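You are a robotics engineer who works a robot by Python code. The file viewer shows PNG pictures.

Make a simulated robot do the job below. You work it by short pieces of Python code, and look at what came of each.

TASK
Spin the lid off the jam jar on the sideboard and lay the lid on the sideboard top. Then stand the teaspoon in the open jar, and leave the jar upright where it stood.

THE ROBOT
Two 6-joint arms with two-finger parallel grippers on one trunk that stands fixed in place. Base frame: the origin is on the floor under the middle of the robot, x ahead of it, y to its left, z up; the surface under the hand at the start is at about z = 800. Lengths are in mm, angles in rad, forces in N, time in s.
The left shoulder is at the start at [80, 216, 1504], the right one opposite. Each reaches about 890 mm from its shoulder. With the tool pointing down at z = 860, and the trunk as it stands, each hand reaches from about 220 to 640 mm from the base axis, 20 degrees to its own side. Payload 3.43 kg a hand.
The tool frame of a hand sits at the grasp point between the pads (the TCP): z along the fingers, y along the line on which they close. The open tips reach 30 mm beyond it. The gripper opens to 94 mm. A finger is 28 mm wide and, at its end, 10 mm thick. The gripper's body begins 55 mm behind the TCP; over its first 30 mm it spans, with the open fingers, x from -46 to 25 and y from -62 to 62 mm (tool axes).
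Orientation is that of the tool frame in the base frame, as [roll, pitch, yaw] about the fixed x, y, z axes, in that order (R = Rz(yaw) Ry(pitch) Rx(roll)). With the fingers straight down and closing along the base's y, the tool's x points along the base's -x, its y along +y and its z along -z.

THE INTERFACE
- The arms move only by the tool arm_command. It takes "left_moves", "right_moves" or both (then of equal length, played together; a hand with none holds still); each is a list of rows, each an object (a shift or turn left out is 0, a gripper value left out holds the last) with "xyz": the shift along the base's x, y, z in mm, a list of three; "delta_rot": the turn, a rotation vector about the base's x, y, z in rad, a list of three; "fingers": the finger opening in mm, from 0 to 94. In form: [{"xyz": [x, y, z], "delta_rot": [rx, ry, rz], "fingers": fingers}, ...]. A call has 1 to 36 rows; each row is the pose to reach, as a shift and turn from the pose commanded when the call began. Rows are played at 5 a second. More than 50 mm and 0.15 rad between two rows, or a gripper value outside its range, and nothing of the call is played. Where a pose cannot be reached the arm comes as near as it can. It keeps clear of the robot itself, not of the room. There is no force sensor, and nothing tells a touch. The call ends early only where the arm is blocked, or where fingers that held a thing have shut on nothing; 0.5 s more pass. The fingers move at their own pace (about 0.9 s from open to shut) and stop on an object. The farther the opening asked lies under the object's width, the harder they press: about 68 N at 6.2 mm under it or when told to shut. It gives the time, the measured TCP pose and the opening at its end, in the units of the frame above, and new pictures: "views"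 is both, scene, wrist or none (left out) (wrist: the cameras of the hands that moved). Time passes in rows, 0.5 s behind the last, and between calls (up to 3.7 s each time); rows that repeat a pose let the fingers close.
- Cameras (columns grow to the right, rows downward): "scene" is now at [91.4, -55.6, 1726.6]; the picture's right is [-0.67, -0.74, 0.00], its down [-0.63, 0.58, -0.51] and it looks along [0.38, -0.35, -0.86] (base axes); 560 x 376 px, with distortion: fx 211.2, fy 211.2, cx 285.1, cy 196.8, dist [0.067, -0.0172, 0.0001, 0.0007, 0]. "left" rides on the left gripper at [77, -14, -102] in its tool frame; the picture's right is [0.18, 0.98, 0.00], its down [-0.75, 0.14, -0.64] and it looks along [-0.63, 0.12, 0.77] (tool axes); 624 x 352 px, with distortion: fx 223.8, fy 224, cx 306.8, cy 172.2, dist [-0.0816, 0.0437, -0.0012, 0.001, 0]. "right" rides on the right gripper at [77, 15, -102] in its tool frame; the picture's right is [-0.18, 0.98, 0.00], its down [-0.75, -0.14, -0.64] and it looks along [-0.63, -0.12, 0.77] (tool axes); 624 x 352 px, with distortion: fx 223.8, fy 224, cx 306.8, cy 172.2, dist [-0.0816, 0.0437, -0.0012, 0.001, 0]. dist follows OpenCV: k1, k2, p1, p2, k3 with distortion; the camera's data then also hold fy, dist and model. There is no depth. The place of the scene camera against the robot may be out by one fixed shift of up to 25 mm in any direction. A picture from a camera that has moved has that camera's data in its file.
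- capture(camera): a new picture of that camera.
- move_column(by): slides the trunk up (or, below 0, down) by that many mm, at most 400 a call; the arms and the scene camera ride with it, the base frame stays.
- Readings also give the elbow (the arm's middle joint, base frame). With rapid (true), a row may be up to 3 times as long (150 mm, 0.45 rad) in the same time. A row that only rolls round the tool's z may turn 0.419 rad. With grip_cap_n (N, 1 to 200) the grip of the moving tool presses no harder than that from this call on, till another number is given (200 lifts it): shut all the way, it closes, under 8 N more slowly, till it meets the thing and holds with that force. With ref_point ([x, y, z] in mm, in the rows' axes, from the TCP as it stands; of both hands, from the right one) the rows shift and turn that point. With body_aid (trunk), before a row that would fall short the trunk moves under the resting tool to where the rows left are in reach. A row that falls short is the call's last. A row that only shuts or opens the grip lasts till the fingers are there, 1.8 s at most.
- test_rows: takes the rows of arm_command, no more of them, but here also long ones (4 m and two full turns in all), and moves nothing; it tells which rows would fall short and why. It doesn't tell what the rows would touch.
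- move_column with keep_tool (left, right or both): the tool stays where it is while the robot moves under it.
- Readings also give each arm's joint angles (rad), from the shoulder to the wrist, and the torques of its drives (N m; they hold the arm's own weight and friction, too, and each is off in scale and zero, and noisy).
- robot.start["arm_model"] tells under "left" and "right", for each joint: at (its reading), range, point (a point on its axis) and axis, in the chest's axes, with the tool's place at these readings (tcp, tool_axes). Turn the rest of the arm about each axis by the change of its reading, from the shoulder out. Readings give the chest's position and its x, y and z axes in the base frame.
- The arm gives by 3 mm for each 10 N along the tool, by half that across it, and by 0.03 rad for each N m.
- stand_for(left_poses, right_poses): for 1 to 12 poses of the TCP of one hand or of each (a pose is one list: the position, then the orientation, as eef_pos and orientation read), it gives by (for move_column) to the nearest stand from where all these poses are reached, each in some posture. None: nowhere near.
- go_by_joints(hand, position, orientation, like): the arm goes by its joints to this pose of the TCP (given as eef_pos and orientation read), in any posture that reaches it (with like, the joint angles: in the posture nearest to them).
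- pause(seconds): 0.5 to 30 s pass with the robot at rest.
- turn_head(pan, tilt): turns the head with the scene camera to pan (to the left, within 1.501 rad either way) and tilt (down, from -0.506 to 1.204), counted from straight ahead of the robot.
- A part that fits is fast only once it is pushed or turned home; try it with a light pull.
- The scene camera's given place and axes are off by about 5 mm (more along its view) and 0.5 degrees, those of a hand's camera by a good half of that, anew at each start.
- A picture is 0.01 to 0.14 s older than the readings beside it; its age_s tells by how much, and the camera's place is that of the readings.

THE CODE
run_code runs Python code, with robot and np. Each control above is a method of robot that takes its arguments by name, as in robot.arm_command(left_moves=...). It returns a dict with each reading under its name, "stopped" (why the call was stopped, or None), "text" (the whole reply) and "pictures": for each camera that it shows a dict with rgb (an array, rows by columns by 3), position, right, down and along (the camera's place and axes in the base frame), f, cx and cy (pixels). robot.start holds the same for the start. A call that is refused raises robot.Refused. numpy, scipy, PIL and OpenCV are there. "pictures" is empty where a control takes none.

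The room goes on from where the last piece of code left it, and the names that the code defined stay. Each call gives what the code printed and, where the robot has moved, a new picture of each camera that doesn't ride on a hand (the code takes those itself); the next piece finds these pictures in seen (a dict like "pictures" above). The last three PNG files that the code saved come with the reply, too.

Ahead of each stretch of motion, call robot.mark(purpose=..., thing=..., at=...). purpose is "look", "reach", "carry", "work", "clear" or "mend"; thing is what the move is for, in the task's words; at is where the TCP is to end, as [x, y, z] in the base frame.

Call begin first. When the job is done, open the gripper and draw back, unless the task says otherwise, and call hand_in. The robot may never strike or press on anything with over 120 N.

Request:
begin()

```text
The code runs in /workdir/runs/start0.
t: 0.0
left_eef_pos: [593.1, 234.2, 1094.8]
left_orientation: [-3.141, -0.001, -3.141]
left_grip_width: 94.2
left_joint angles: [0.037, 0.506, 0.0, 1.482, 0.0, -1.988, -0.037]
left_joint torques: [-0.27, 19.34, -0.69, 5.37, -0.01, -0.45, 0.05]
left_elbow: [287.7, 224.7, 1204.2]
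right_eef_pos: [582.1, -319.7, 1014.5]
right_orientation: [3.141, 0.001, 3.14]
right_grip_width: 93.8
right_joint angles: [0.206, 0.457, 0.0, 1.302, 0.0, -1.759, -0.206]
right_joint torques: [1.57, 15.78, 2.99, 7.1, 0.02, -0.07, -0.02]
right_elbow: [266.4, -254.1, 1195.3]
trunk travel left (down, up): [-836.0, 4.0]
chest position: [0.4, 0.2, 1503.9]
chest axes: [[1.0, 0.0004, -0.0003], [-0.0004, 1.0, 0.0], [0.0003, 0.0, 1.0]]
head pan, tilt: [-0.74, 1.03]
at 0 s; pictures: scene
```

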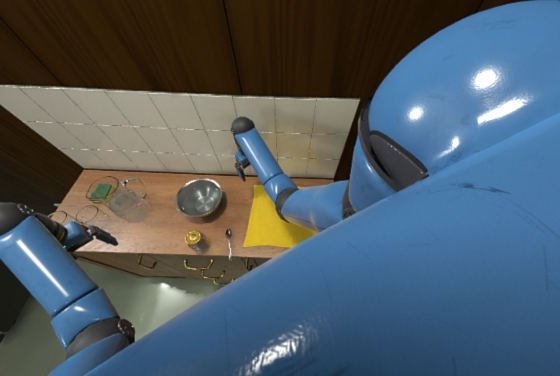

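```python
import cv2, json
from PIL import Image
print(robot.start.keys())
print(robot.start['arm_model'])
def save(p,name,scale=2,box=None):
    im=p['rgb']
    if box: im=im[box[1]:box[3],box[0]:box[2]]
    Image.fromarray(cv2.resize(im,None,fx=scale,fy=scale,interpolation=cv2.INTER_CUBIC)).save(name)
P0={}
for c in ['scene','left','right']:
    r=robot.capture(camera=c)
    P0[c]=r['pictures'][c]
    print(c,{k:v for k,v in P0[c].items() if k!='rgb'})
save(P0['scene'],'s.png',5,(60,150,320,300))
save(P0['left'],'l.png');save(P0['right'],'r.png')
print(r.keys(), r['text'])
```

```text
dict_keys(['stopped', 'text', 't', 'left_eef_pos', 'left_orientation', 'left_grip_width', 'left_joint angles', 'left_joint torques', 'left_elbow', 'right_eef_pos', 'right_orientation', 'right_grip_width', 'right_joint angles', 'right_joint torques', 'right_elbow', 'trunk travel left (down, up)', 'chest position', 'chest axes', 'head pan, tilt', 'pictures', 'arm_model'])
{'left': {'at': [0.03735, 0.50667, 0.0, 1.48196, 0.0, -1.98863, -0.037], 'range': [[-1.8675, 1.8675], [-1.15192, 2.16421], [0.0, 0.0], [0.03491, 2.56563], [-2.86234, 2.86234], [-2.00713, 2.00713], [-3.00197, 3.00197]], 'point': [[79.5, 215.7, 102.1], [79.6, 215.7, 0.2], [132.3, 217.6, -94.8], [287.7, 223.4, -298.7], [395.6, 227.4, -291.2], [592.8, 234.8, -203.6], [592.8, 234.8, -273.6]], 'axis': [[-0.0003, 0.0, 1.0], [0.0373, -0.9993, 0.0], [0.0, 0.0, 0.0], [0.0373, -0.9993, 0.0], [-0.9132, -0.0341, -0.406], [0.0373, -0.9993, 0.0], [-0.0003, 0.0, 1.0]], 'slides': [False, False, False, False, False, False, False], 'tcp': [592.8, 234.8, -408.6], 'tool_axes': [[-1.0, -0.0003, -0.0003], [-0.0003, 1.0, 0.0], [0.0003, 0.0, -1.0]]}, 'right': {'at': [0.20508, 0.45763, 0.0, 1.30219, 0.0, -1.75982, -0.2056], 'range': [[-1.8675, 1.8675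], [-1.15192, 2.16421], [0.0, 0.0], [0.03491, 2.56563], [-2.86234, 2.86234], [-2.00713, 2.00713], [-3.00197, 3.00197]], 'point': [[79.5, -215.6, 102.1], [79.6, -215.6, 0.2], [126.6, -225.4, -97.3], [268.9, -255.0, -308.5], [373.5, -276.7, -325.7], [581.1, -319.9, -285.1], [581.1, -319.9, -355.1]], 'axis': [[0.0003, 0.0, -1.0], [-0.2037, -0.979, 0.0], [0.0, 0.0, 0.0], [-0.2037, -0.979, 0.0], [0.9615, -0.2001, 0.1882], [-0.2037, -0.979, 0.0], [0.0003, -0.0001, -1.0]], 'slides': [False, False, False, False, False, False, False], 'tcp': [581.1, -320.0, -490.1], 'tool_axes': [[-1.0, -0.0005, -0.0003], [-0.0005, 1.0, -0.0001], [0.0003, -0.0001, -1.0]]}}
scene {'position': array([  91.4,  -55.6, 1726.6]), 'right': array([-6.737e-01, -7.390e-01,  2.000e-04]), 'down': array([-0.6335,  0.5775, -0.5149]), 'along': array([ 0.3804, -0.347 , -0.8572]), 'f': 211.2, 'cx': 285.1, 'cy': 196.8, 'fy': 211.2, 'dist': array([ 0.067 , -0.0172,  0.0001,  0.0007,  0.    ]), 'model': 'radial', 'age_s': 0.102}
left {'position': array([ 517.5,  220.5, 1196.3]), 'right': array([-0.185 ,  0.9828, -0.    ]), 'down': array([0.7538, 0.142 , 0.6416]), 'along': array([ 0.6305,  0.1187, -0.767 ]), 'f': 223.8, 'cx': 306.8, 'cy': 172.2, 'fy': 224.0, 'dist': array([-0.0816,  0.0437, -0.0012,  0.001 ,  0.    ]), 'model': 'radial', 'age_s': 0.123}
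right {'position': array([ 504.7, -305.4, 1114.4]), 'right': array([ 1.828e-01,  9.832e-01, -1.000e-04]), 'down': array([ 0.7546, -0.1403,  0.641 ]), 'along': array([ 0.6302, -0.1173, -0.7675]), 'f': 223.8, 'cx': 306.8, 'cy': 172.2, 'fy': 224.0, 'dist': array([-0.0816,  0.0437, -0.0012,  0.001 ,  0.    ]), 'model': 'radial', 'age_s': 0.121}
dict_keys(['stopped', 'text', 'taken', 'pictures']) taken
at 0 s; pictures: s.png, l.png, r.png
```

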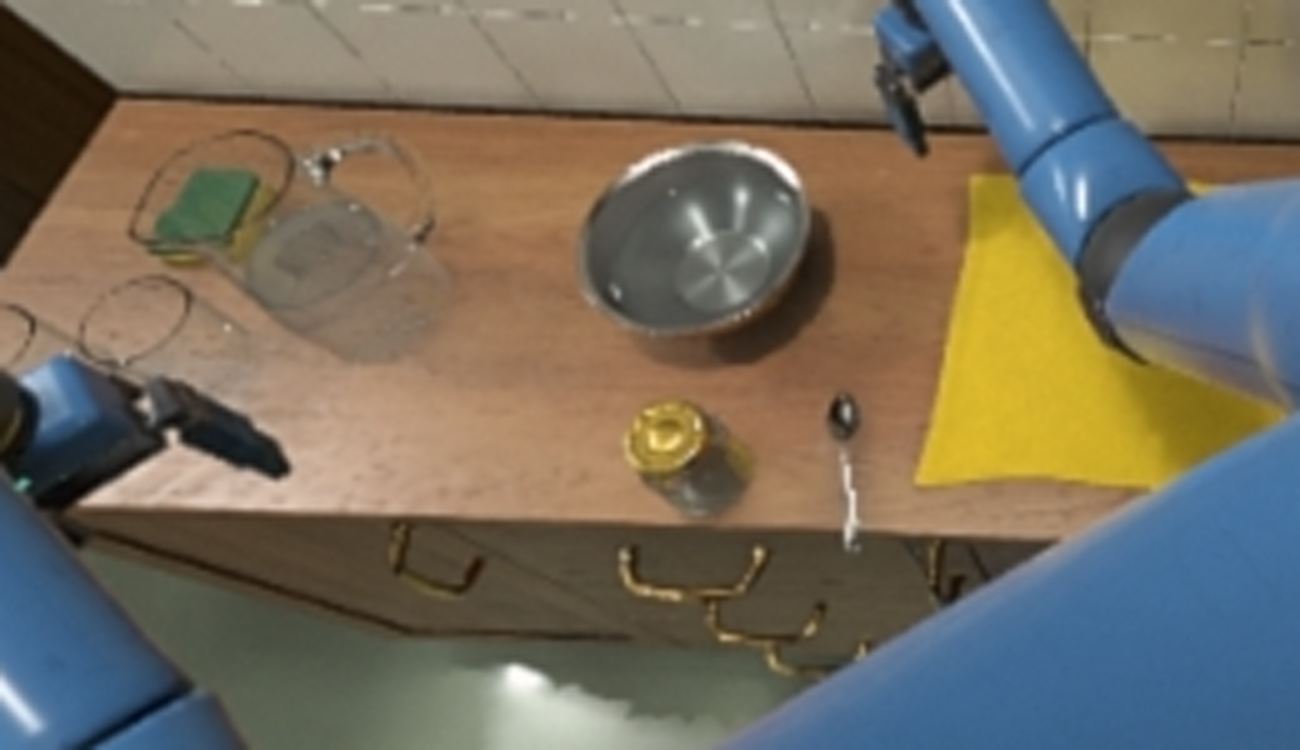

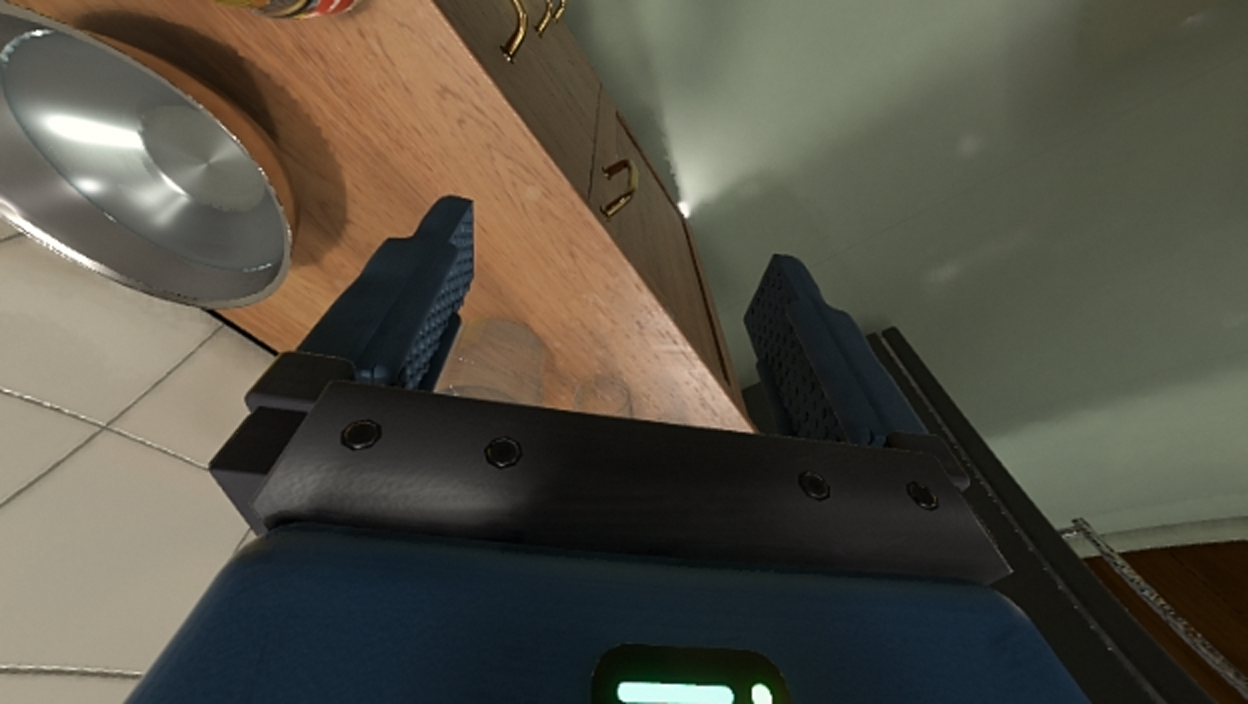

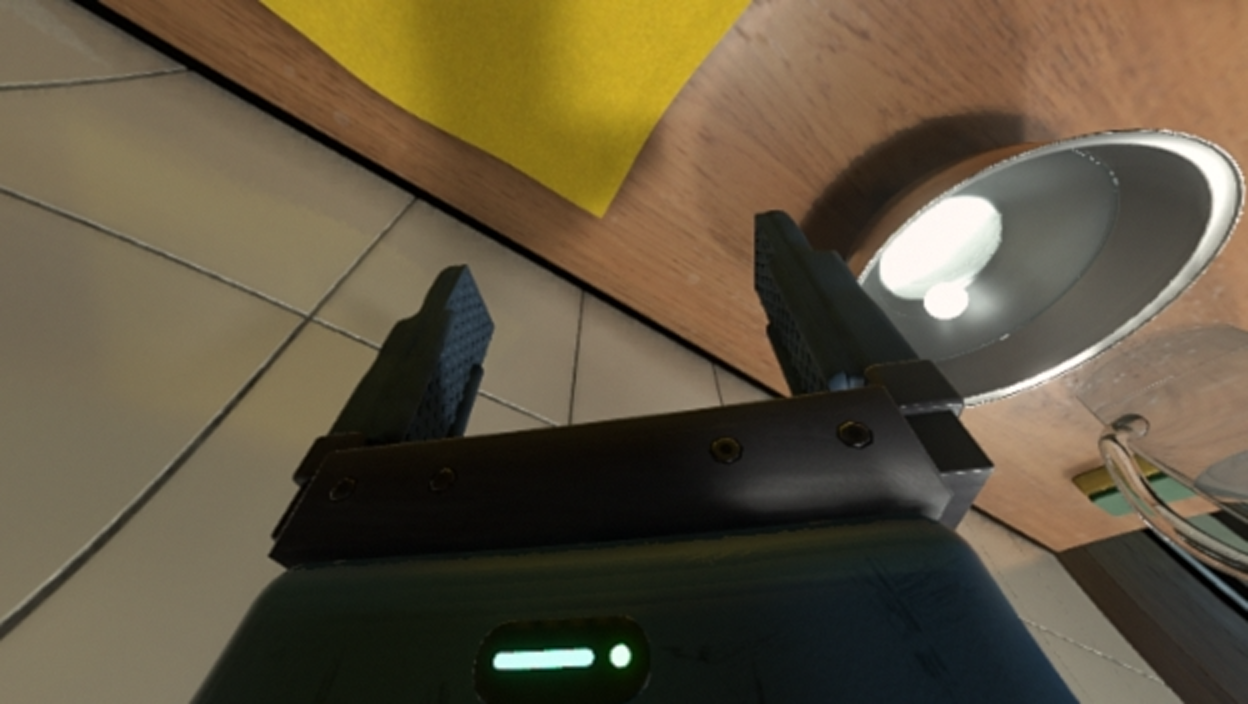

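```python
from scipy.spatial.transform import Rotation as Rot
np.set_printoptions(precision=3,suppress=True,linewidth=150)
def K(p): return np.array([[p['f'],0,p['cx']],[0,p.get('fy',p['f']),p['cy']],[0,0,1.]])
def Rc(p): return np.array([p['right'],p['down'],p['along']])
def ray(p,u,v):
    n=cv2.undistortPointsIter(np.array([[[u,v]]],float),K(p),np.array(p['dist'],float),None,None,(3,100,1e-9))[0,0]
    d=Rc(p).T@np.array([n[0],n[1],1]); return d/np.linalg.norm(d)
def onz(p,u,v,z):
    d=ray(p,u,v); o=np.array(p['position']); return o+d*(z-o[2])/d[2]
def proj(p,X):
    X=np.atleast_2d(np.array(X,float)); c=(X-p['position'])@Rc(p).T
    return cv2.projectPoints(c,np.zeros(3),np.zeros(3),K(p),np.array(p['dist'],float))[0][:,0]
def tri(obs):
    A=np.zeros((3,3));b=np.zeros(3)
    for p,u,v in obs:
        d=ray(p,u,v);M=np.eye(3)-np.outer(d,d);A+=M;b+=M@p['position']
    X=np.linalg.solve(A,b)
    return X,[np.linalg.norm(np.cross(X-p['position'],ray(p,u,v))) for p,u,v in obs]
def un(u,v,s=5,o=(60,150)): return ((u+.5)/s-.5+o[0],(v+.5)/s-.5+o[1])
S=P0['scene']
for n,(u,v) in dict(e1=(100,508),e2=(600,517),e3=(1050,537),b1=(118,98),b2=(880,128),sp_tip=(843,393),sp_end=(852,549),cl1=(918,484),cl2=(972,176),jarb=(705,482),bowl=(722,270),jug=(385,305)).items():
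    print(n,onz(S,*un(u,v),800))
print(tri([(S,*un(972,176)),(P0['right'],*un(602,217,2,(0,0)))]))
print(tri([(S,*un(722,270)),(P0['left'],*un(205,165,2,(0,0)))]))
print(tri([(S,*un(118,98)),(P0['right'],*un(1058,551,2,(0,0)))]))
for z in (880,900,920): print(onz(S,*un(666,437),z))
save(S,'s.png',14,(170,215,250,270))
```

```text
e1 [893.159 399.159 800.   ]
e2 [601.012  99.953 800.   ]
e3 [ 322.359 -175.058  800.   ]
b1 [1350.543  246.033  800.   ]
b2 [ 784.807 -324.184  800.   ]
sp_tip [ 555.282 -118.778  800.   ]
sp_end [430.081 -43.106 800.   ]
cl1 [ 437.806 -118.519  800.   ]
cl2 [ 668.186 -358.966  800.   ]
jarb [567.13   18.361 800.   ]
bowl [ 745.417 -105.689  800.   ]
jug [925.914 148.39  800.   ]
(array([ 595.624, -325.066,  910.707]), [np.float64(4.1595514868357375), np.float64(4.159551486835722)])
(array([ 707.649, -100.388,  829.289]), [np.float64(14.346588459028009), np.float64(14.346588459028238)])
(array([1315.311,  247.049,  809.581]), [np.float64(15.126591837153514), np.float64(15.12659183715356)])
[581.317  15.618 880.   ]
[569.743  13.936 900.   ]
[558.169  12.253 920.   ]
at 0 s; pictures: s.png
```

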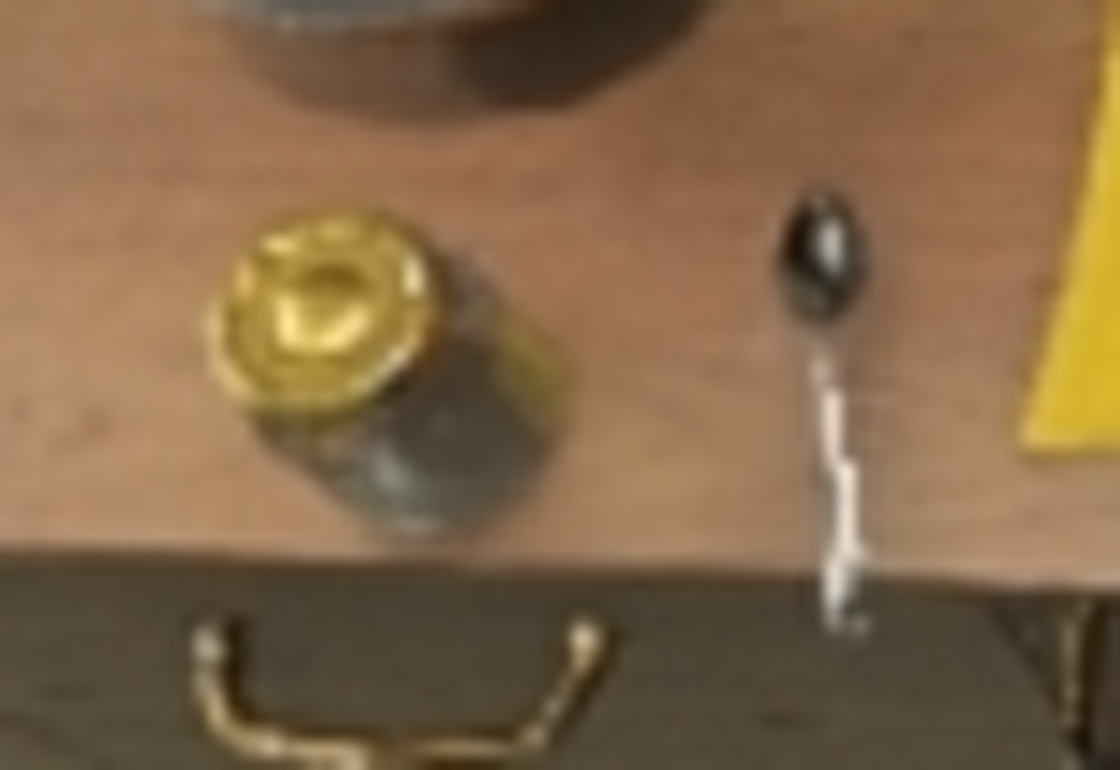

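```python
L=P0['left'];Rr=P0['right']
u2=lambda u,v:un(u,v,2,(0,0))
for n,uv in dict(e1=(434,2),e2=(588,205),e3=(752,428),j1=(243,10),j2=(290,18),j3=(340,12),j4=(360,2),bowl=(205,165),back=(240,333),hl=(507,58)).items(): print('L',n,onz(L,*u2(*uv),800))
for n,uv in dict(cl=(602,217),b1=(90,3),b2=(420,192),b3=(780,390),cor=(1058,551)).items(): print('R',n,onz(Rr,*u2(*uv),800))
def pose(r,h): return np.array(r[h+'_eef_pos'],float),Rot.from_euler('xyz',r[h+'_orientation']).as_matrix()
im=cv2.resize(S['rgb'][110:300,0:320],None,fx=5,fy=5,interpolation=cv2.INTER_CUBIC).copy()
for h in ['left','right']:
    p,R=pose(robot.start,h)
    for s in (-1,1):
        uv=proj(S,p+R@[0,s*52,30])[0]; cv2.circle(im,(int((uv[0]+.5)*5),int((uv[1]-110+.5)*5)),4,(255,0,0),-1)
    uv=proj(S,P0[h]['position'])[0]; cv2.circle(im,(int((uv[0]+.5)*5),int((uv[1]-110+.5)*5)),4,(0,255,0),-1)
Image.fromarray(im).save('s.png')
AM=robot.start['arm_model']
from scipy.optimize import least_squares
def fk(h,q,cz=1503.9,full=False):
    m=AM[h];R=np.eye(3);t=np.zeros(3);pts=[]
    for i in range(7):
        a=np.array(m['axis'][i]);pt=np.array(m['point'][i]);pts.append(R@pt+t+[0,0,cz])
        if np.linalg.norm(a)<.5: continue
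        Ri=Rot.from_rotvec(a/np.linalg.norm(a)*(q[i]-m['at'][i])).as_matrix()
        t=R@(pt-Ri@pt)+t;R=R@Ri
    p=R@m['tcp']+t+[0,0,cz];Rt=R@np.array(m['tool_axes']).T
    return (p,Rt,pts) if full else (p,Rt)
def ik(h,p,R,q0,cz=1503.9):
    idx=[0,1,3,4,5,6];rg=np.array(AM[h]['range'])[idx]
    def f(x):
        q=np.zeros(7);q[idx]=x;pp,RR=fk(h,q,cz)
        return np.r_[pp-p,200*Rot.from_matrix(RR@R.T).as_rotvec()]
    s=least_squares(f,np.clip(np.array(q0)[idx],rg[:,0]+1e-4,rg[:,1]-1e-4),bounds=(rg[:,0],rg[:,1]))
    q=np.zeros(7);q[idx]=s.x;return q,np.linalg.norm(s.fun)
RD=np.diag([-1.,1,-1])
def Rz(a): return Rot.from_rotvec([0,0,a]).as_matrix()
def Ry(a): return Rot.from_rotvec([0,a,0]).as_matrix()
def ori(yaw,tilt=0): return Rz(yaw)@Ry(-tilt)@RD   # tilt from vertical towards heading yaw
J=np.array([567,14.])
for cz in (1504,1450,1420,1400,1380):
  for yaw in (-.4,-.78):
    for tl in (90,80):
        R=ori(yaw,np.radians(tl));p=np.r_[J,838]-12*R[:,2]
        print(cz,yaw,tl,*ik('left',p,R,[0,.3,0,.6,0,.6,0],cz))
  for z in (915,960,1000): print('   R',z,*ik('right',np.r_[J,z],ori(0),AM['right']['at'],cz))
```

```text
L e1 [551.654  94.678 800.   ]
L e2 [682.92  227.136 800.   ]
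L e3 [955.219 496.864 800.   ]
L j1 [583.081 -41.3   800.   ]
L j2 [580.875  -9.964 800.   ]
L j3 [570.11   26.683 800.   ]
L j4 [561.404  42.098 800.   ]
L bowl [ 706.386 -114.989  800.   ]
L back [ 907.339 -153.549  800.   ]
L hl [577.36  148.072 800.   ]
R cl [ 639.708 -339.712  800.   ]
R b1 [ 465.975 -596.141  800.   ]
R b2 [ 595.514 -465.488  800.   ]
R b3 [ 851.969 -199.445  800.   ]
R cor [1305.897  254.031  800.   ]
1504 -0.4 90 [-0.388  0.351  0.     0.218 -0.015  0.878  0.008] 37.90536229923759
1504 -0.4 80 [-0.387  0.369  0.     0.218 -0.017  0.765  0.01 ] 14.299729267121501
1504 -0.78 90 [-0.172  0.381  0.     0.218 -0.715  0.939  0.38 ] 45.92016208375557
1504 -0.78 80 [-0.169  0.402  0.     0.218 -0.803  0.842  0.44 ] 23.069202794080887
   R 915 [-0.44   0.611  0.     0.73   0.    -1.34   0.44 ] 3.948125610029694e-13
   R 960 [-0.44   0.558  0.     0.967  0.    -1.525  0.44 ] 4.2421440860175666e-13
   R 1000 [-0.44   0.544  0.     1.117  0.    -1.661  0.44 ] 3.867397230007582e-13
1450 -0.4 90 [-0.387  0.368  0.     0.218 -0.016  0.979  0.009] 1.7073459771586035
1450 -0.4 80 [-0.387  0.123  0.     0.808 -0.028  0.465  0.023] 3.69674140903941e-13
1450 -0.78 90 [-0.152  0.404  0.     0.218 -0.733  1.044  0.401] 10.640943961507958
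1450 -0.78 80 [-0.152  0.224  0.     0.663 -1.003  0.756  0.726] 1.8472709400587745e-13
   R 915 [-0.44   0.553  0.     1.004  0.    -1.557  0.44 ] 6.244148216412453e-13
   R 960 [-0.44   0.544  0.     1.161  0.    -1.705  0.44 ] 1.450190123263397e-13
   R 1000 [-0.44   0.554  0.     1.269  0.    -1.823  0.44 ] 2.3442237664174347e-13
1420 -0.4 90 [-0.387  0.138  0.     0.754 -0.021  0.679  0.016] 1.4125987182872196e-13
1420 -0.4 80 [-0.387  0.042  0.     1.032 -0.04   0.322  0.036] 3.124128224390606e-13
1420 -0.78 90 [-0.146  0.25   0.     0.586 -0.832  0.929  0.581] 5.172244686662847e-13
1420 -0.78 80 [-0.152  0.125  0.     0.928 -1.172  0.679  0.949] 1.439484030003039e-12
   R 915 [-0.44   0.544  0.     1.113  0.    -1.658  0.44 ] 1.2475093893525412e-13
   R 960 [-0.44   0.55   0.     1.244  0.    -1.795  0.44 ] 2.6658239573394855e-13
   R 1000 [-0.44   0.57   0.     1.336  0.    -1.907  0.44 ] 4.545184985363367e-13
1400 -0.4 90 [-0.387  0.074  0.     0.923 -0.024  0.574  0.02 ] 4.1527174667929505e-13
1400 -0.4 80 [-0.387  0.003  0.     1.152 -0.053  0.241  0.049] 9.574464104159268e-13
1400 -0.78 90 [-0.146  0.166  0.     0.801 -0.913  0.845  0.709] 1.595393644114928e-13
1400 -0.78 80 [-0.152  0.081  0.     1.059 -1.277  0.649  1.082] 1.5946691550714742e-12
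   R 915 [-0.44   0.544  0.     1.176  0.    -1.72   0.44 ] 2.0769124283946954e-13
   R 960 [-0.44   0.559  0.     1.293  0.    -1.852  0.44 ] 3.5211425440142353e-13
   R 1000 [-0.44   0.585  0.     1.375  0.    -1.961  0.44 ] 3.106117006146084e-13
1380 -0.4 90 [-0.387  0.027  0.     1.059 -0.028  0.485  0.025] 6.622874731843304e-14
1380 -0.4 80 [-0.387 -0.028  0.     1.258 -0.076  0.167  0.073] 1.5540461024258215e-11
1380 -0.78 90 [-0.146  0.11   0.     0.956 -0.989  0.788  0.82 ] 1.4129920099271206e-13
1380 -0.78 80 [-0.152  0.047  0.     1.172 -1.38   0.63   1.211] 2.429462956815877e-12
   R 915 [-0.44   0.548  0.     1.231  0.    -1.78   0.44 ] 1.6747693734874543e-13
   R 960 [-0.44   0.57   0.     1.336  0.    -1.907  0.44 ] 4.545184985363367e-13
   R 1000 [-0.44   0.601  0.     1.409  0.    -2.007  0.44 ] 1.2568173191853205
at 0 s; pictures: s.png
```

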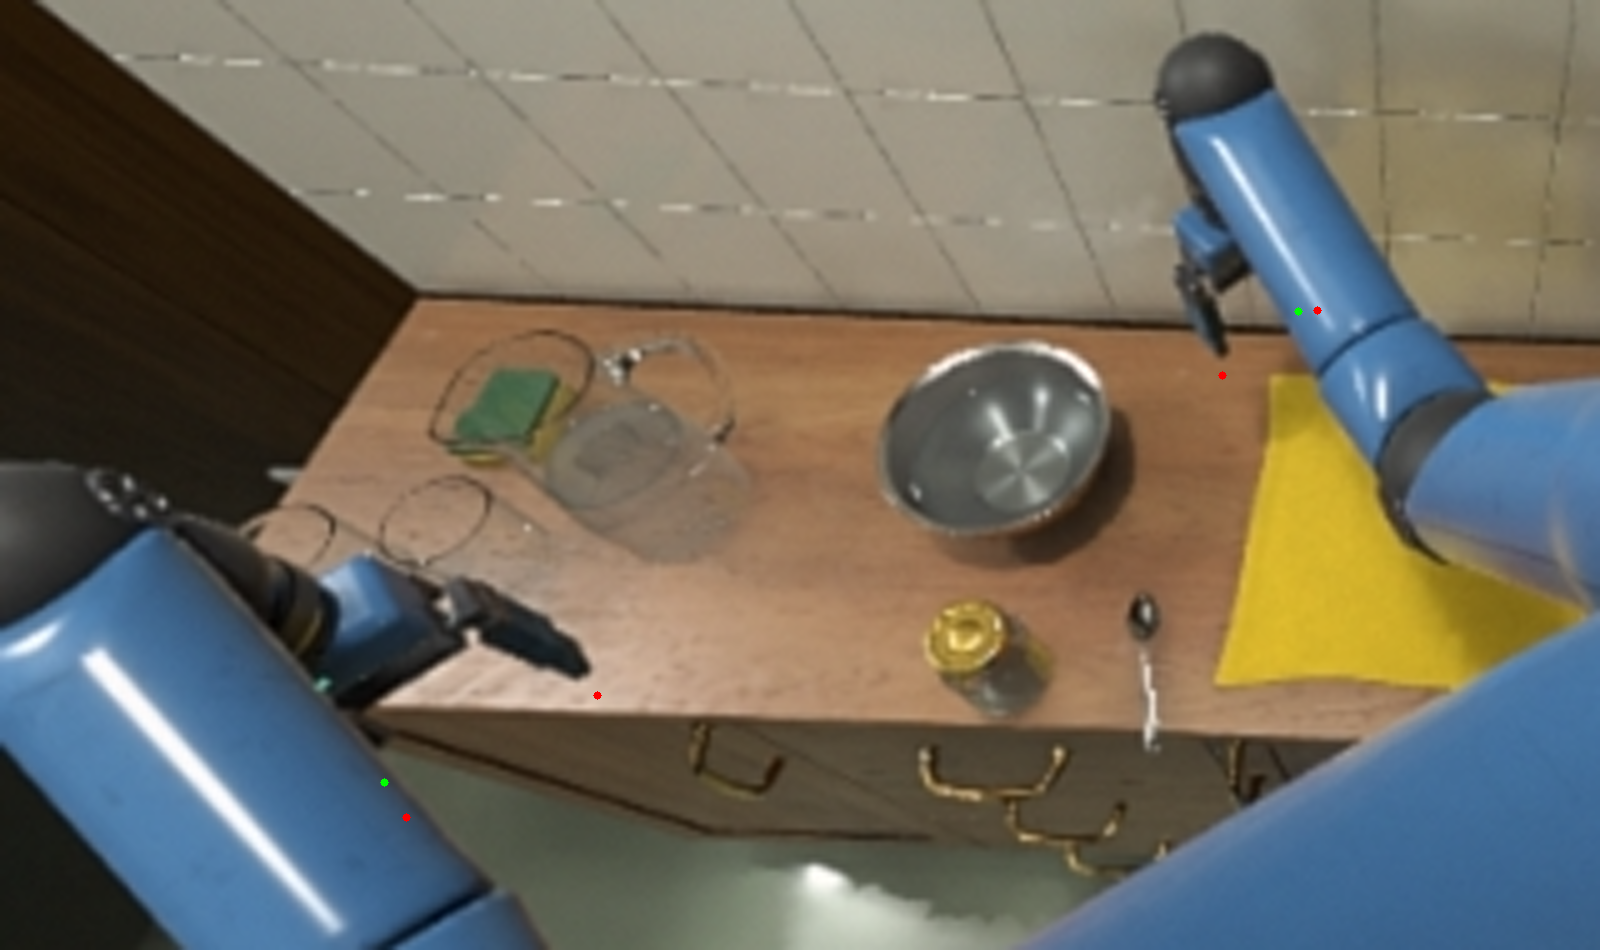

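```python
CMD={h:pose(robot.start,h) for h in ['left','right']}
last=robot.start; CZ=1503.9
def ease(n,a=.25):
    t=(np.arange(n)+.5)/n; v=np.minimum(1,np.minimum(t,1-t)/a+.15); return np.cumsum(v)/v.sum()
def rows(h,path):
    p0,R0=CMD[h];out=[]
    for e in path:
        d={'xyz':[float(x) for x in e[0]-p0],'delta_rot':[float(x) for x in Rot.from_matrix(e[1]@R0.T).as_rotvec()]}
        if len(e)>2 and e[2] is not None: d['fingers']=float(e[2])
        out.append(d)
    return out
def steps(h,path):
    P=[CMD[h]]+list(path)
    return max(np.linalg.norm(a[0]-b[0]) for a,b in zip(P,P[1:])),max(Rot.from_matrix(a[1]@b[1].T).magnitude() for a,b in zip(P,P[1:]))
def go(left=None,right=None,test=False,**kw):
    global last
    a={}
    if left: a['left_moves']=rows('left',left)
    if right: a['right_moves']=rows('right',right)
    if test:
        print([steps(h,p) for h,p in (('left',left),('right',right)) if p]); print(robot.test_rows(**a)['text']);return
    r=robot.arm_command(**a,**kw);last=r
    for h,p in (('left',left),('right',right)):
        if p: CMD[h]=(np.array(p[-1][0],float),p[-1][1]) if not r['stopped'] else pose(r,h)
    print(r['text']);return r
def jpath(h,q0,q1,n): return [fk(h,np.array(q0)+s*(np.array(q1)-q0),CZ) for s in ease(n)]
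def line(a,b,n,f=None,e=True):
    rv=Rot.from_matrix(b[1]@a[1].T).as_rotvec()
    return [(a[0]+s*(np.array(b[0])-a[0]),Rot.from_rotvec(s*rv).as_matrix()@a[1],f) for s in (ease(n) if e else np.arange(1,n+1)/n)]
J=np.array([537,20.]);hd=np.arctan2(J[1]-215.7,J[0]-79.5)
RL=ori(hd,np.radians(85));pL=np.r_[J,845+75]-125*RL[:,2]
qL,e=ik('left',pL,RL,[0,.1,0,.8,0,.6,0]);print(pL,qL,e)
qR,e=ik('right',np.r_[J,1065],ori(-2.4),[-.44,.5,0,1.2,0,-1.7,2.8]);print(qR,e)
pl=jpath('left',AM['left']['at'],qL,22)
pr=[(CMD['right'][0]+s*(np.r_[J,1065]-CMD['right'][0]),ori(-2.4*s)) for s in ease(22)]
for a,b in zip(pl[::3],pr[::3]): print(a[0],b[0])
go(pl,pr,test=True)
```

```text
[422.51   68.974 930.894] [-0.404 -0.325  0.     1.336  0.     0.472 -0.   ] 3.604937153852013e-13
[-0.475  0.487  0.     1.417  0.    -1.904  2.875] 6.553688238671064e-13
[ 594.845  231.834 1089.052] [ 581.498 -315.165 1015.174]
[ 607.038  208.795 1045.354] [ 576.965 -281.024 1020.25 ]
[613.609 169.799 987.139] [ 569.547 -225.149 1028.556]
[601.594 131.907 945.787] [ 562.049 -168.675 1036.952]
[569.811  99.589 922.111] [ 554.552 -112.201 1045.347]
[518.568  77.041 915.462] [ 547.054  -55.727 1053.742]
[455.822  68.342 923.237] [ 540.169   -3.873 1061.451]
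[422.51   68.974 930.894] [ 537.   20. 1065.]
[(np.float64(24.71892975071981), 0.08555837539770322), (np.float64(19.194961099379682), 0.1329974811083125)]
every row is in reach
at 0 s; pictures: scene
```

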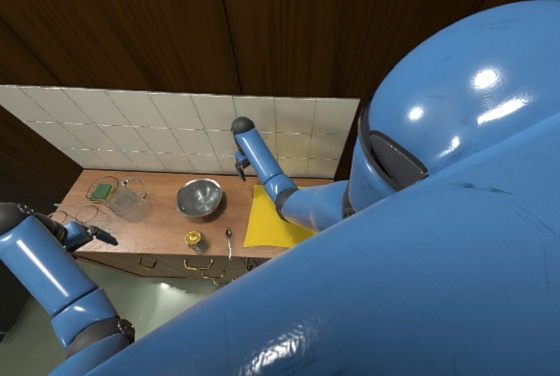

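```python
p0=CMD['left'][0];h0=np.arctan2(p0[1]-215.7,p0[0]-79.5)
pl=[]
for s in ease(22):
    p=p0+s*(pL-p0);pl.append((p,ori(np.arctan2(p[1]-215.7,p[0]-79.5)-h0*max(0,1-3*s),np.radians(85)*s)))
q=AM['left']['at'];ok=True
for p,R in pl:
    q,e=ik('left',p,R,q);ok&=e<.5
print(ok,q)
t=robot.test_rows(left_moves=rows('left',pl),right_moves=rows('right',pr))['text'];print(t)
if ok and 'every row' in t:
    robot.mark(purpose='reach',thing='jam jar and its lid',at=[float(x) for x in pL])
    r=go(pl,pr,views='wrist');P1=r['pictures']
    save(P1['left'],'l.png');save(P1['right'],'r.png')
```

```text
True [-0.404 -0.325  0.     1.336  0.     0.472 -0.   ]
every row is in reach
t: 4.8
left_eef_pos: [423.2, 69.7, 931.7]
left_orientation: [-3.124, 1.483, 2.761]
left_grip_width: 94.2
left_joint angles: [-0.408, -0.328, 0.0, 1.34, 0.023, 0.469, -0.017]
left_joint torques: [-0.55, 2.34, -0.68, 4.88, -0.14, 0.83, 0.09]
left_elbow: [3.6, 249.1, 1149.2]
right_eef_pos: [537.5, 20.0, 1064.0]
right_orientation: [-3.139, 0.003, 0.747]
right_grip_width: 93.8
right_joint angles: [-0.476, 0.489, 0.0, 1.412, 0.002, -1.904, 2.871]
right_joint torques: [1.82, 16.3, 2.77, 6.75, 0.13, -0.07, -0.06]
right_elbow: [262.2, -123.1, 1202.4]
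left joints allow a turn about the tool's z of: [2.967, -2.967]
right joints allow a turn about the tool's z of: [0.0, -5.76]
trunk travel left (down, up): [-836.0, 4.0]
chest position: [0.3, 0.5, 1503.9]
chest axes: [[1.0, 0.0, -0.0002], [0.0, 1.0, -0.0002], [0.0002, 0.0002, 1.0]]
head pan, tilt: [-0.74, 1.03]
at 5 s; pictures: scene, l.png, r.png
```

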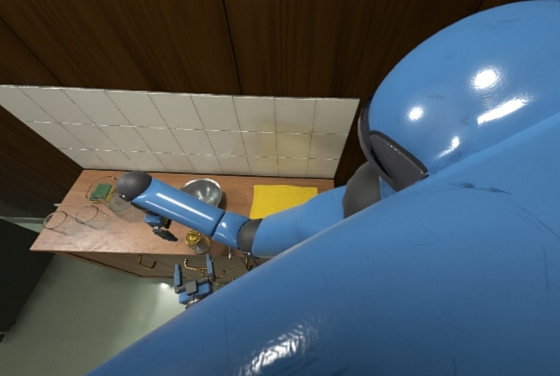

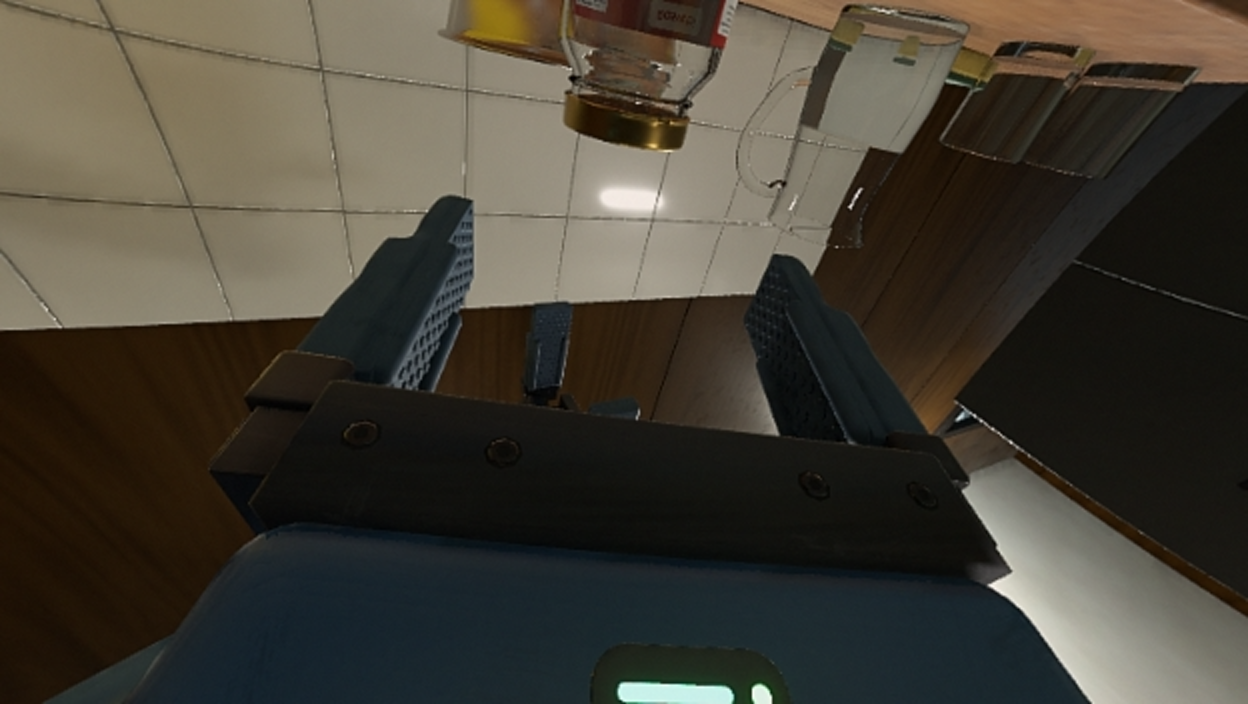

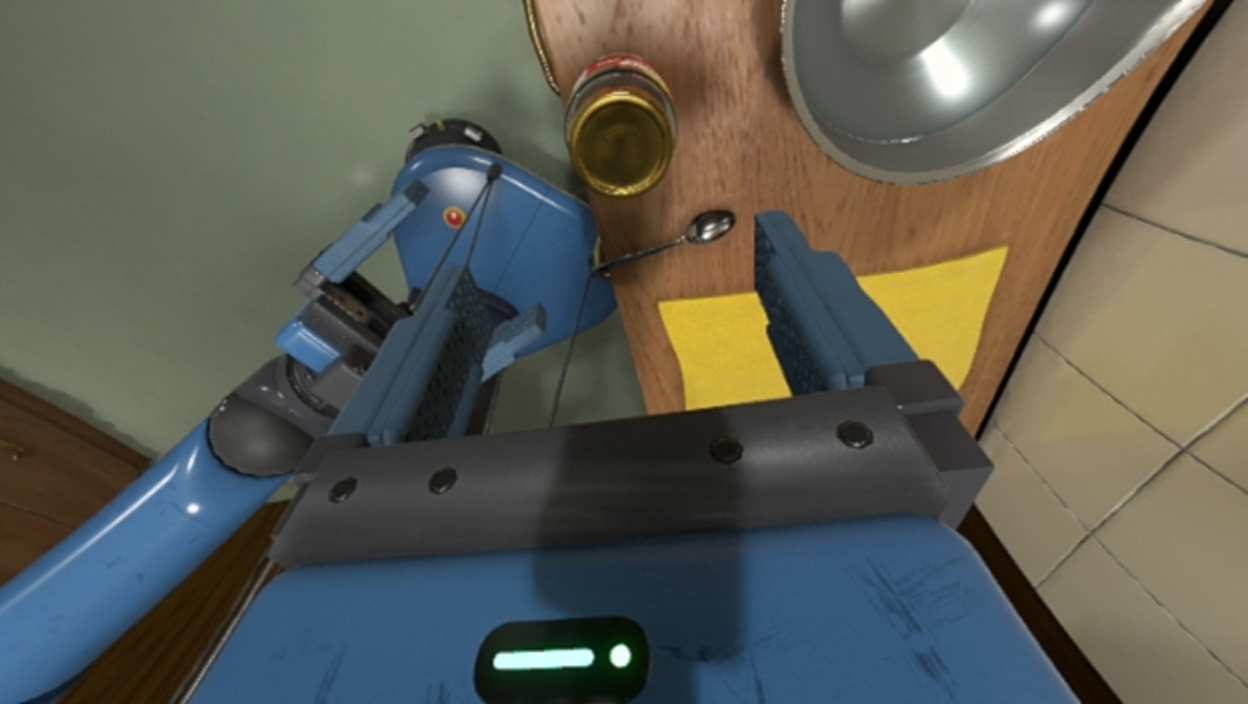

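```python
save(P1['left'],'l.png',10,(270,0,380,85));save(P1['right'],'r.png',8,(270,20,390,150))
print(P1['left']['position'],P1['right']['position'])
```

```text
[317.1  96.8 864. ] [ 603.4   61.6 1165.9]
at 5 s; pictures: l.png, r.png
```

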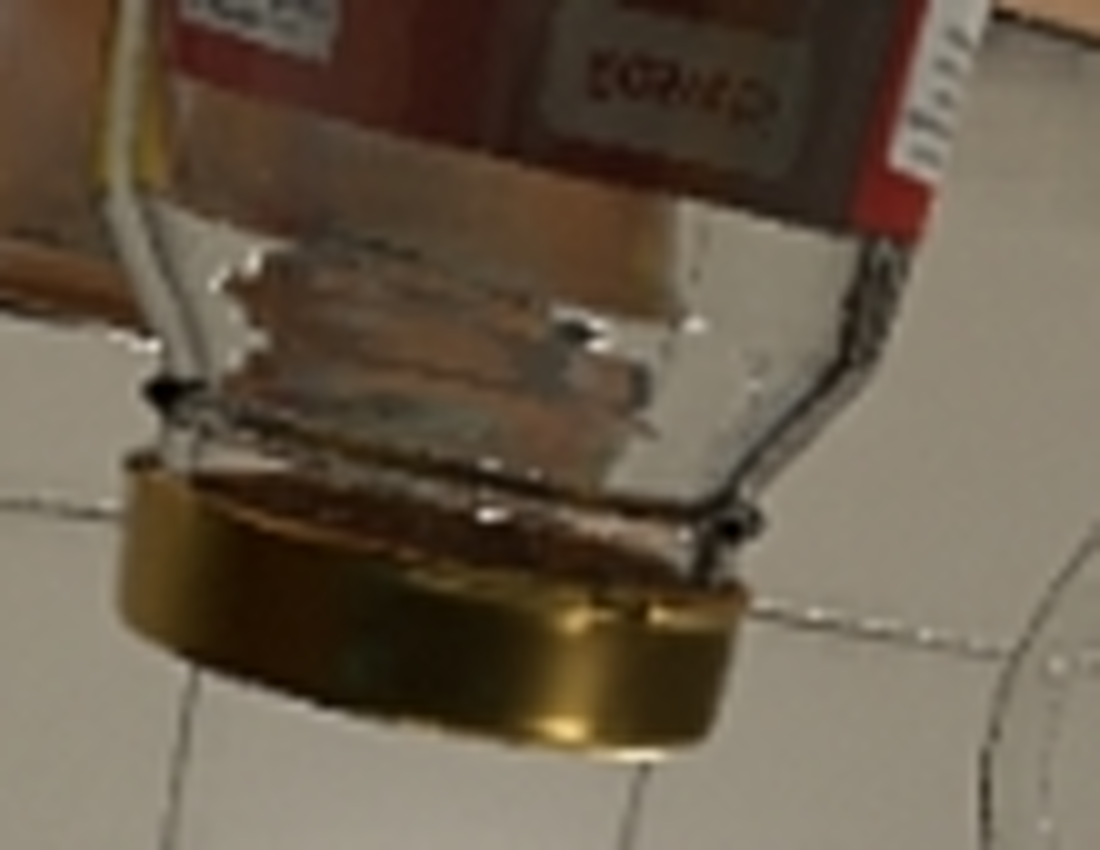

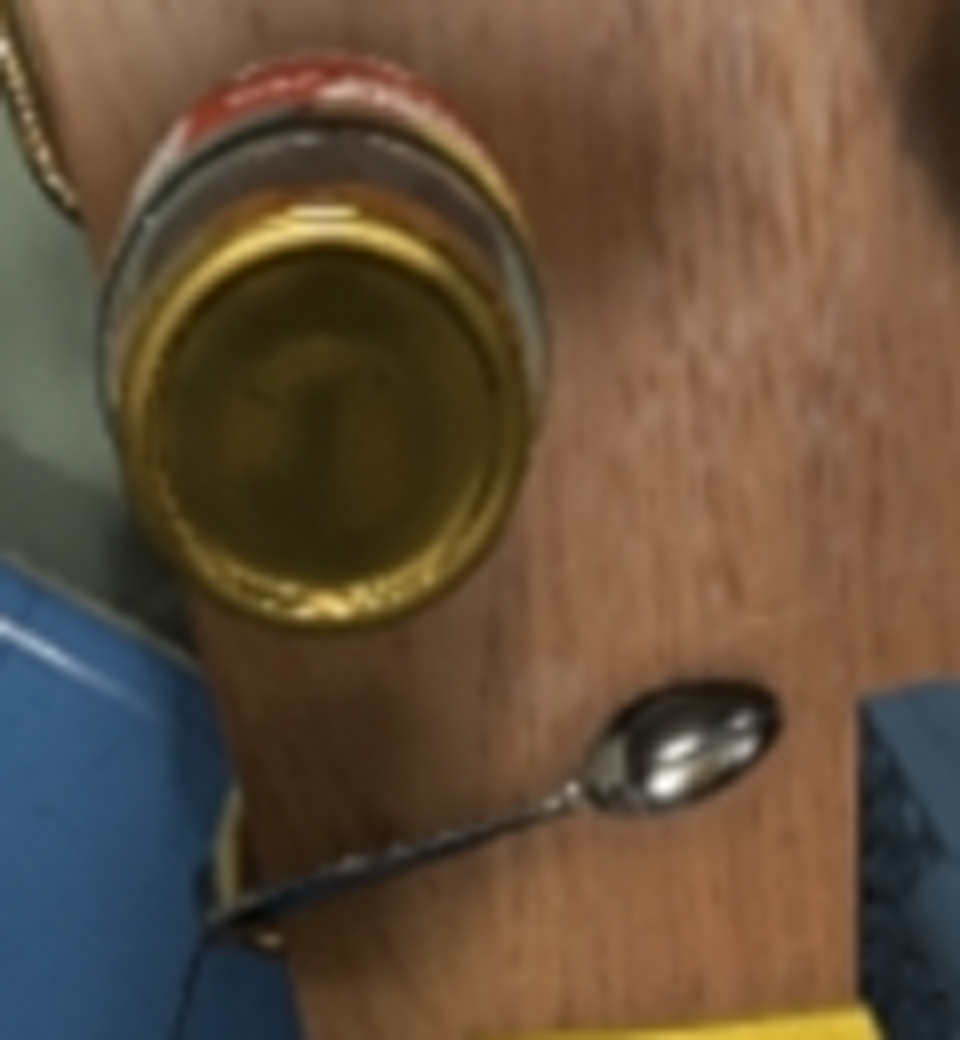

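```python
L1,R1=P1['left'],P1['right']
ul=lambda u,v:un(u,v,10,(270,0));ur=lambda u,v:un(u,v,8,(270,20))
th=np.linspace(0,2*np.pi,1441)
def circ(x,y,z,r): return np.c_[x+r*np.cos(th),y+r*np.sin(th),np.full_like(th,z)]
def dist(p,C,pts):
    uv=proj(p,C);return [np.min(np.linalg.norm(uv-q,axis=1)) for q in np.array(pts)]
lt=[ul(*a) for a in [(118,610),(200,668),(330,714),(480,745),(620,762),(700,748)]]
lb=[ul(*a) for a in [(125,458),(250,512),(400,560),(570,598),(745,595)]]
rt=[ur(*a) for a in [(120,430),(150,535),(230,612),(320,634),(420,608),(500,525),(530,420),(480,295),(325,222),(175,290)]]
f=lambda x:np.r_[dist(L1,circ(x[0],x[1],x[2],x[3]),lt),dist(L1,circ(x[0],x[1],x[4],x[3]),lb),dist(R1,circ(*x[:4]),rt)]
X,e=tri([(L1,*ul(410,680)),(R1,*ur(325,428))]);print(X,e)
s=least_squares(f,[*X,28,X[2]-13],diff_step=1e-4);print(s.x,s.fun)
def side(p,u,v,c):
    d=ray(p,u,v);o=p['position'];t=(np.array(c[:2])-o[:2])@d[:2]/(d[:2]@d[:2]);X=o+t*d
    return X,np.linalg.norm(X[:2]-c[:2])
for n,a in dict(shl=(98,205),shr=(880,365),bl=(105,20),br=(985,10),nl=(162,440),nr=(725,565),beadl=(143,390),beadr=(762,522),lidl=(120,540),lidr=(732,660)).items(): print(n,*side(L1,*ul(*a),s.x))
for n,a in dict(tip=(782,712),neck=(585,790),end=(210,925),e1=(10,10),e2=(300,1020),cl=(860,695)).items(): print(n,onz(R1,*ur(*a),800),onz(R1,*ur(*a),810))
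print('cloth',tri([(R1,*u2(1008,247)),(Rr,*u2(602,217))]),onz(R1,*u2(659,302),800))
print('bowl',tri([(R1,*u2(905,2)),(L,*u2(205,165))]))
for uv in [(782,40),(810,135),(900,184),(1050,137)]: print('rim',onz(R1,*u2(*uv),880))
print(side(L1,*u2(440,33),[706,-110]))
```

```text
[541.131  18.565 902.37 ] [np.float64(0.11428587808215745), np.float64(0.11428587808208338)]
[539.512  18.307 901.65   29.062 888.146] [0.131 0.764 0.085 0.059 0.366 0.806 0.484 0.683 0.288 0.867 1.375 0.408 0.388 0.134 0.071 0.074 0.066 0.591 0.306 1.003 0.96 ]
shl [523.602 -11.914 868.253] 34.15282106568968
shr [546.199  54.675 867.211] 36.978524296364846
bl [522.981 -12.758 855.035] 35.188567114610855
br [546.214  55.384 840.953] 37.678473700173804
nl [528.163  -5.18  885.604] 26.084498887331105
nr [545.616  45.498 885.912] 27.86795029404967
beadl [526.928  -7.106 881.83 ] 28.357202218078882
beadr [545.836  47.874 881.651] 30.23580293608847
lidl [526.677  -7.486 894.611] 28.809156901910818
lidr [545.874  48.344 893.738] 30.703837120157992
tip [ 520.243 -114.001  800.   ] [ 522.515 -109.202  810.   ]
neck [482.348 -89.238 800.   ] [485.656 -85.116 810.   ]
end [407.698 -36.065 800.   ] [413.046 -33.396 810.   ]
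e1 [547.4    86.527 800.   ] [548.931  85.846 810.   ]
e2 [396.362 -68.215 800.   ] [402.02  -64.667 810.   ]
cl [ 532.419 -125.657  800.   ] [ 534.359 -120.539  810.   ]
cloth (array([ 636.254, -338.845,  808.424]), [np.float64(0.1571892119775139), np.float64(0.15718921197751481)]) [ 412.431 -110.024  800.   ]
bowl (array([691.017, -92.943, 827.606]), [np.float64(2.577659449994477), np.float64(2.5776594499946635)])
rim [629.955 -28.254 880.   ]
rim [604.001 -78.212 880.   ]
rim [ 615.458 -151.403  880.   ]
rim [ 682.172 -203.69   880.   ]
(array([ 647.688, -179.715,  882.73 ]), np.float64(90.88720998024827))
at 5 s; pictures: none, as the robot has not moved
```

```python
robot.mark(purpose='reach',thing='jam jar and its lid',at=[422.5,69,856])
r=robot.move_column(by=-75);print(r['text']);last=r
CZ=r['chest position'][2]
for h in CMD: CMD[h]=(CMD[h][0]+[0,0,-75],CMD[h][1])
P2={c:robot.capture(camera=c)['pictures'][c] for c in ['left','right']}
def over(p,name,curves,scale=2,box=None):
    im=p['rgb'];o=np.zeros(2)
    if box: im=im[box[1]:box[3],box[0]:box[2]];o=np.array(box[:2])
    im=cv2.resize(im,None,fx=scale,fy=scale,interpolation=cv2.INTER_CUBIC).copy()
    for C in curves:
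        for uv in proj(p,C):
            q=(uv-o+.5)*scale-.5
            if np.all(np.abs(q)<5000): cv2.circle(im,(int(round(q[0])),int(round(q[1]))),1,(0,255,255),-1)
    Image.fromarray(im).save(name)
cs=[circ(540,19,901.6,29.3)[::30],circ(540,19,888,29.3)[::30]]
over(P2['left'],'l.png',cs);over(P2['right'],'r.png',cs[:1],5,(200,0,440,190))
```

```text
t: 6.3
left_eef_pos: [421.0, 69.6, 856.5]
left_orientation: [-3.13, 1.482, 2.757]
left_grip_width: 94.2
left_joint angles: [-0.408, -0.33, 0.0, 1.344, 0.021, 0.466, -0.017]
left_joint torques: [-0.6, 3.49, -0.82, 4.9, -0.02, 1.03, 0.1]
left_elbow: [4.2, 248.3, 1074.3]
right_eef_pos: [537.5, 19.4, 989.4]
right_orientation: [-3.139, 0.001, 0.749]
right_grip_width: 93.8
right_joint angles: [-0.475, 0.487, 0.0, 1.415, 0.003, -1.906, 2.869]
right_joint torques: [1.51, 16.16, 2.94, 6.4, 0.04, 0.02, 0.02]
right_elbow: [257.9, -122.2, 1127.8]
trunk travel left (down, up): [-761.0, 79.0]
chest position: [-0.0, 0.3, 1429.8]
chest axes: [[1.0, 0.0, -0.0001], [0.0, 1.0, -0.0001], [0.0001, 0.0001, 1.0]]
head pan, tilt: [-0.74, 1.03]
at 6 s; pictures: scene, l.png, r.png
```

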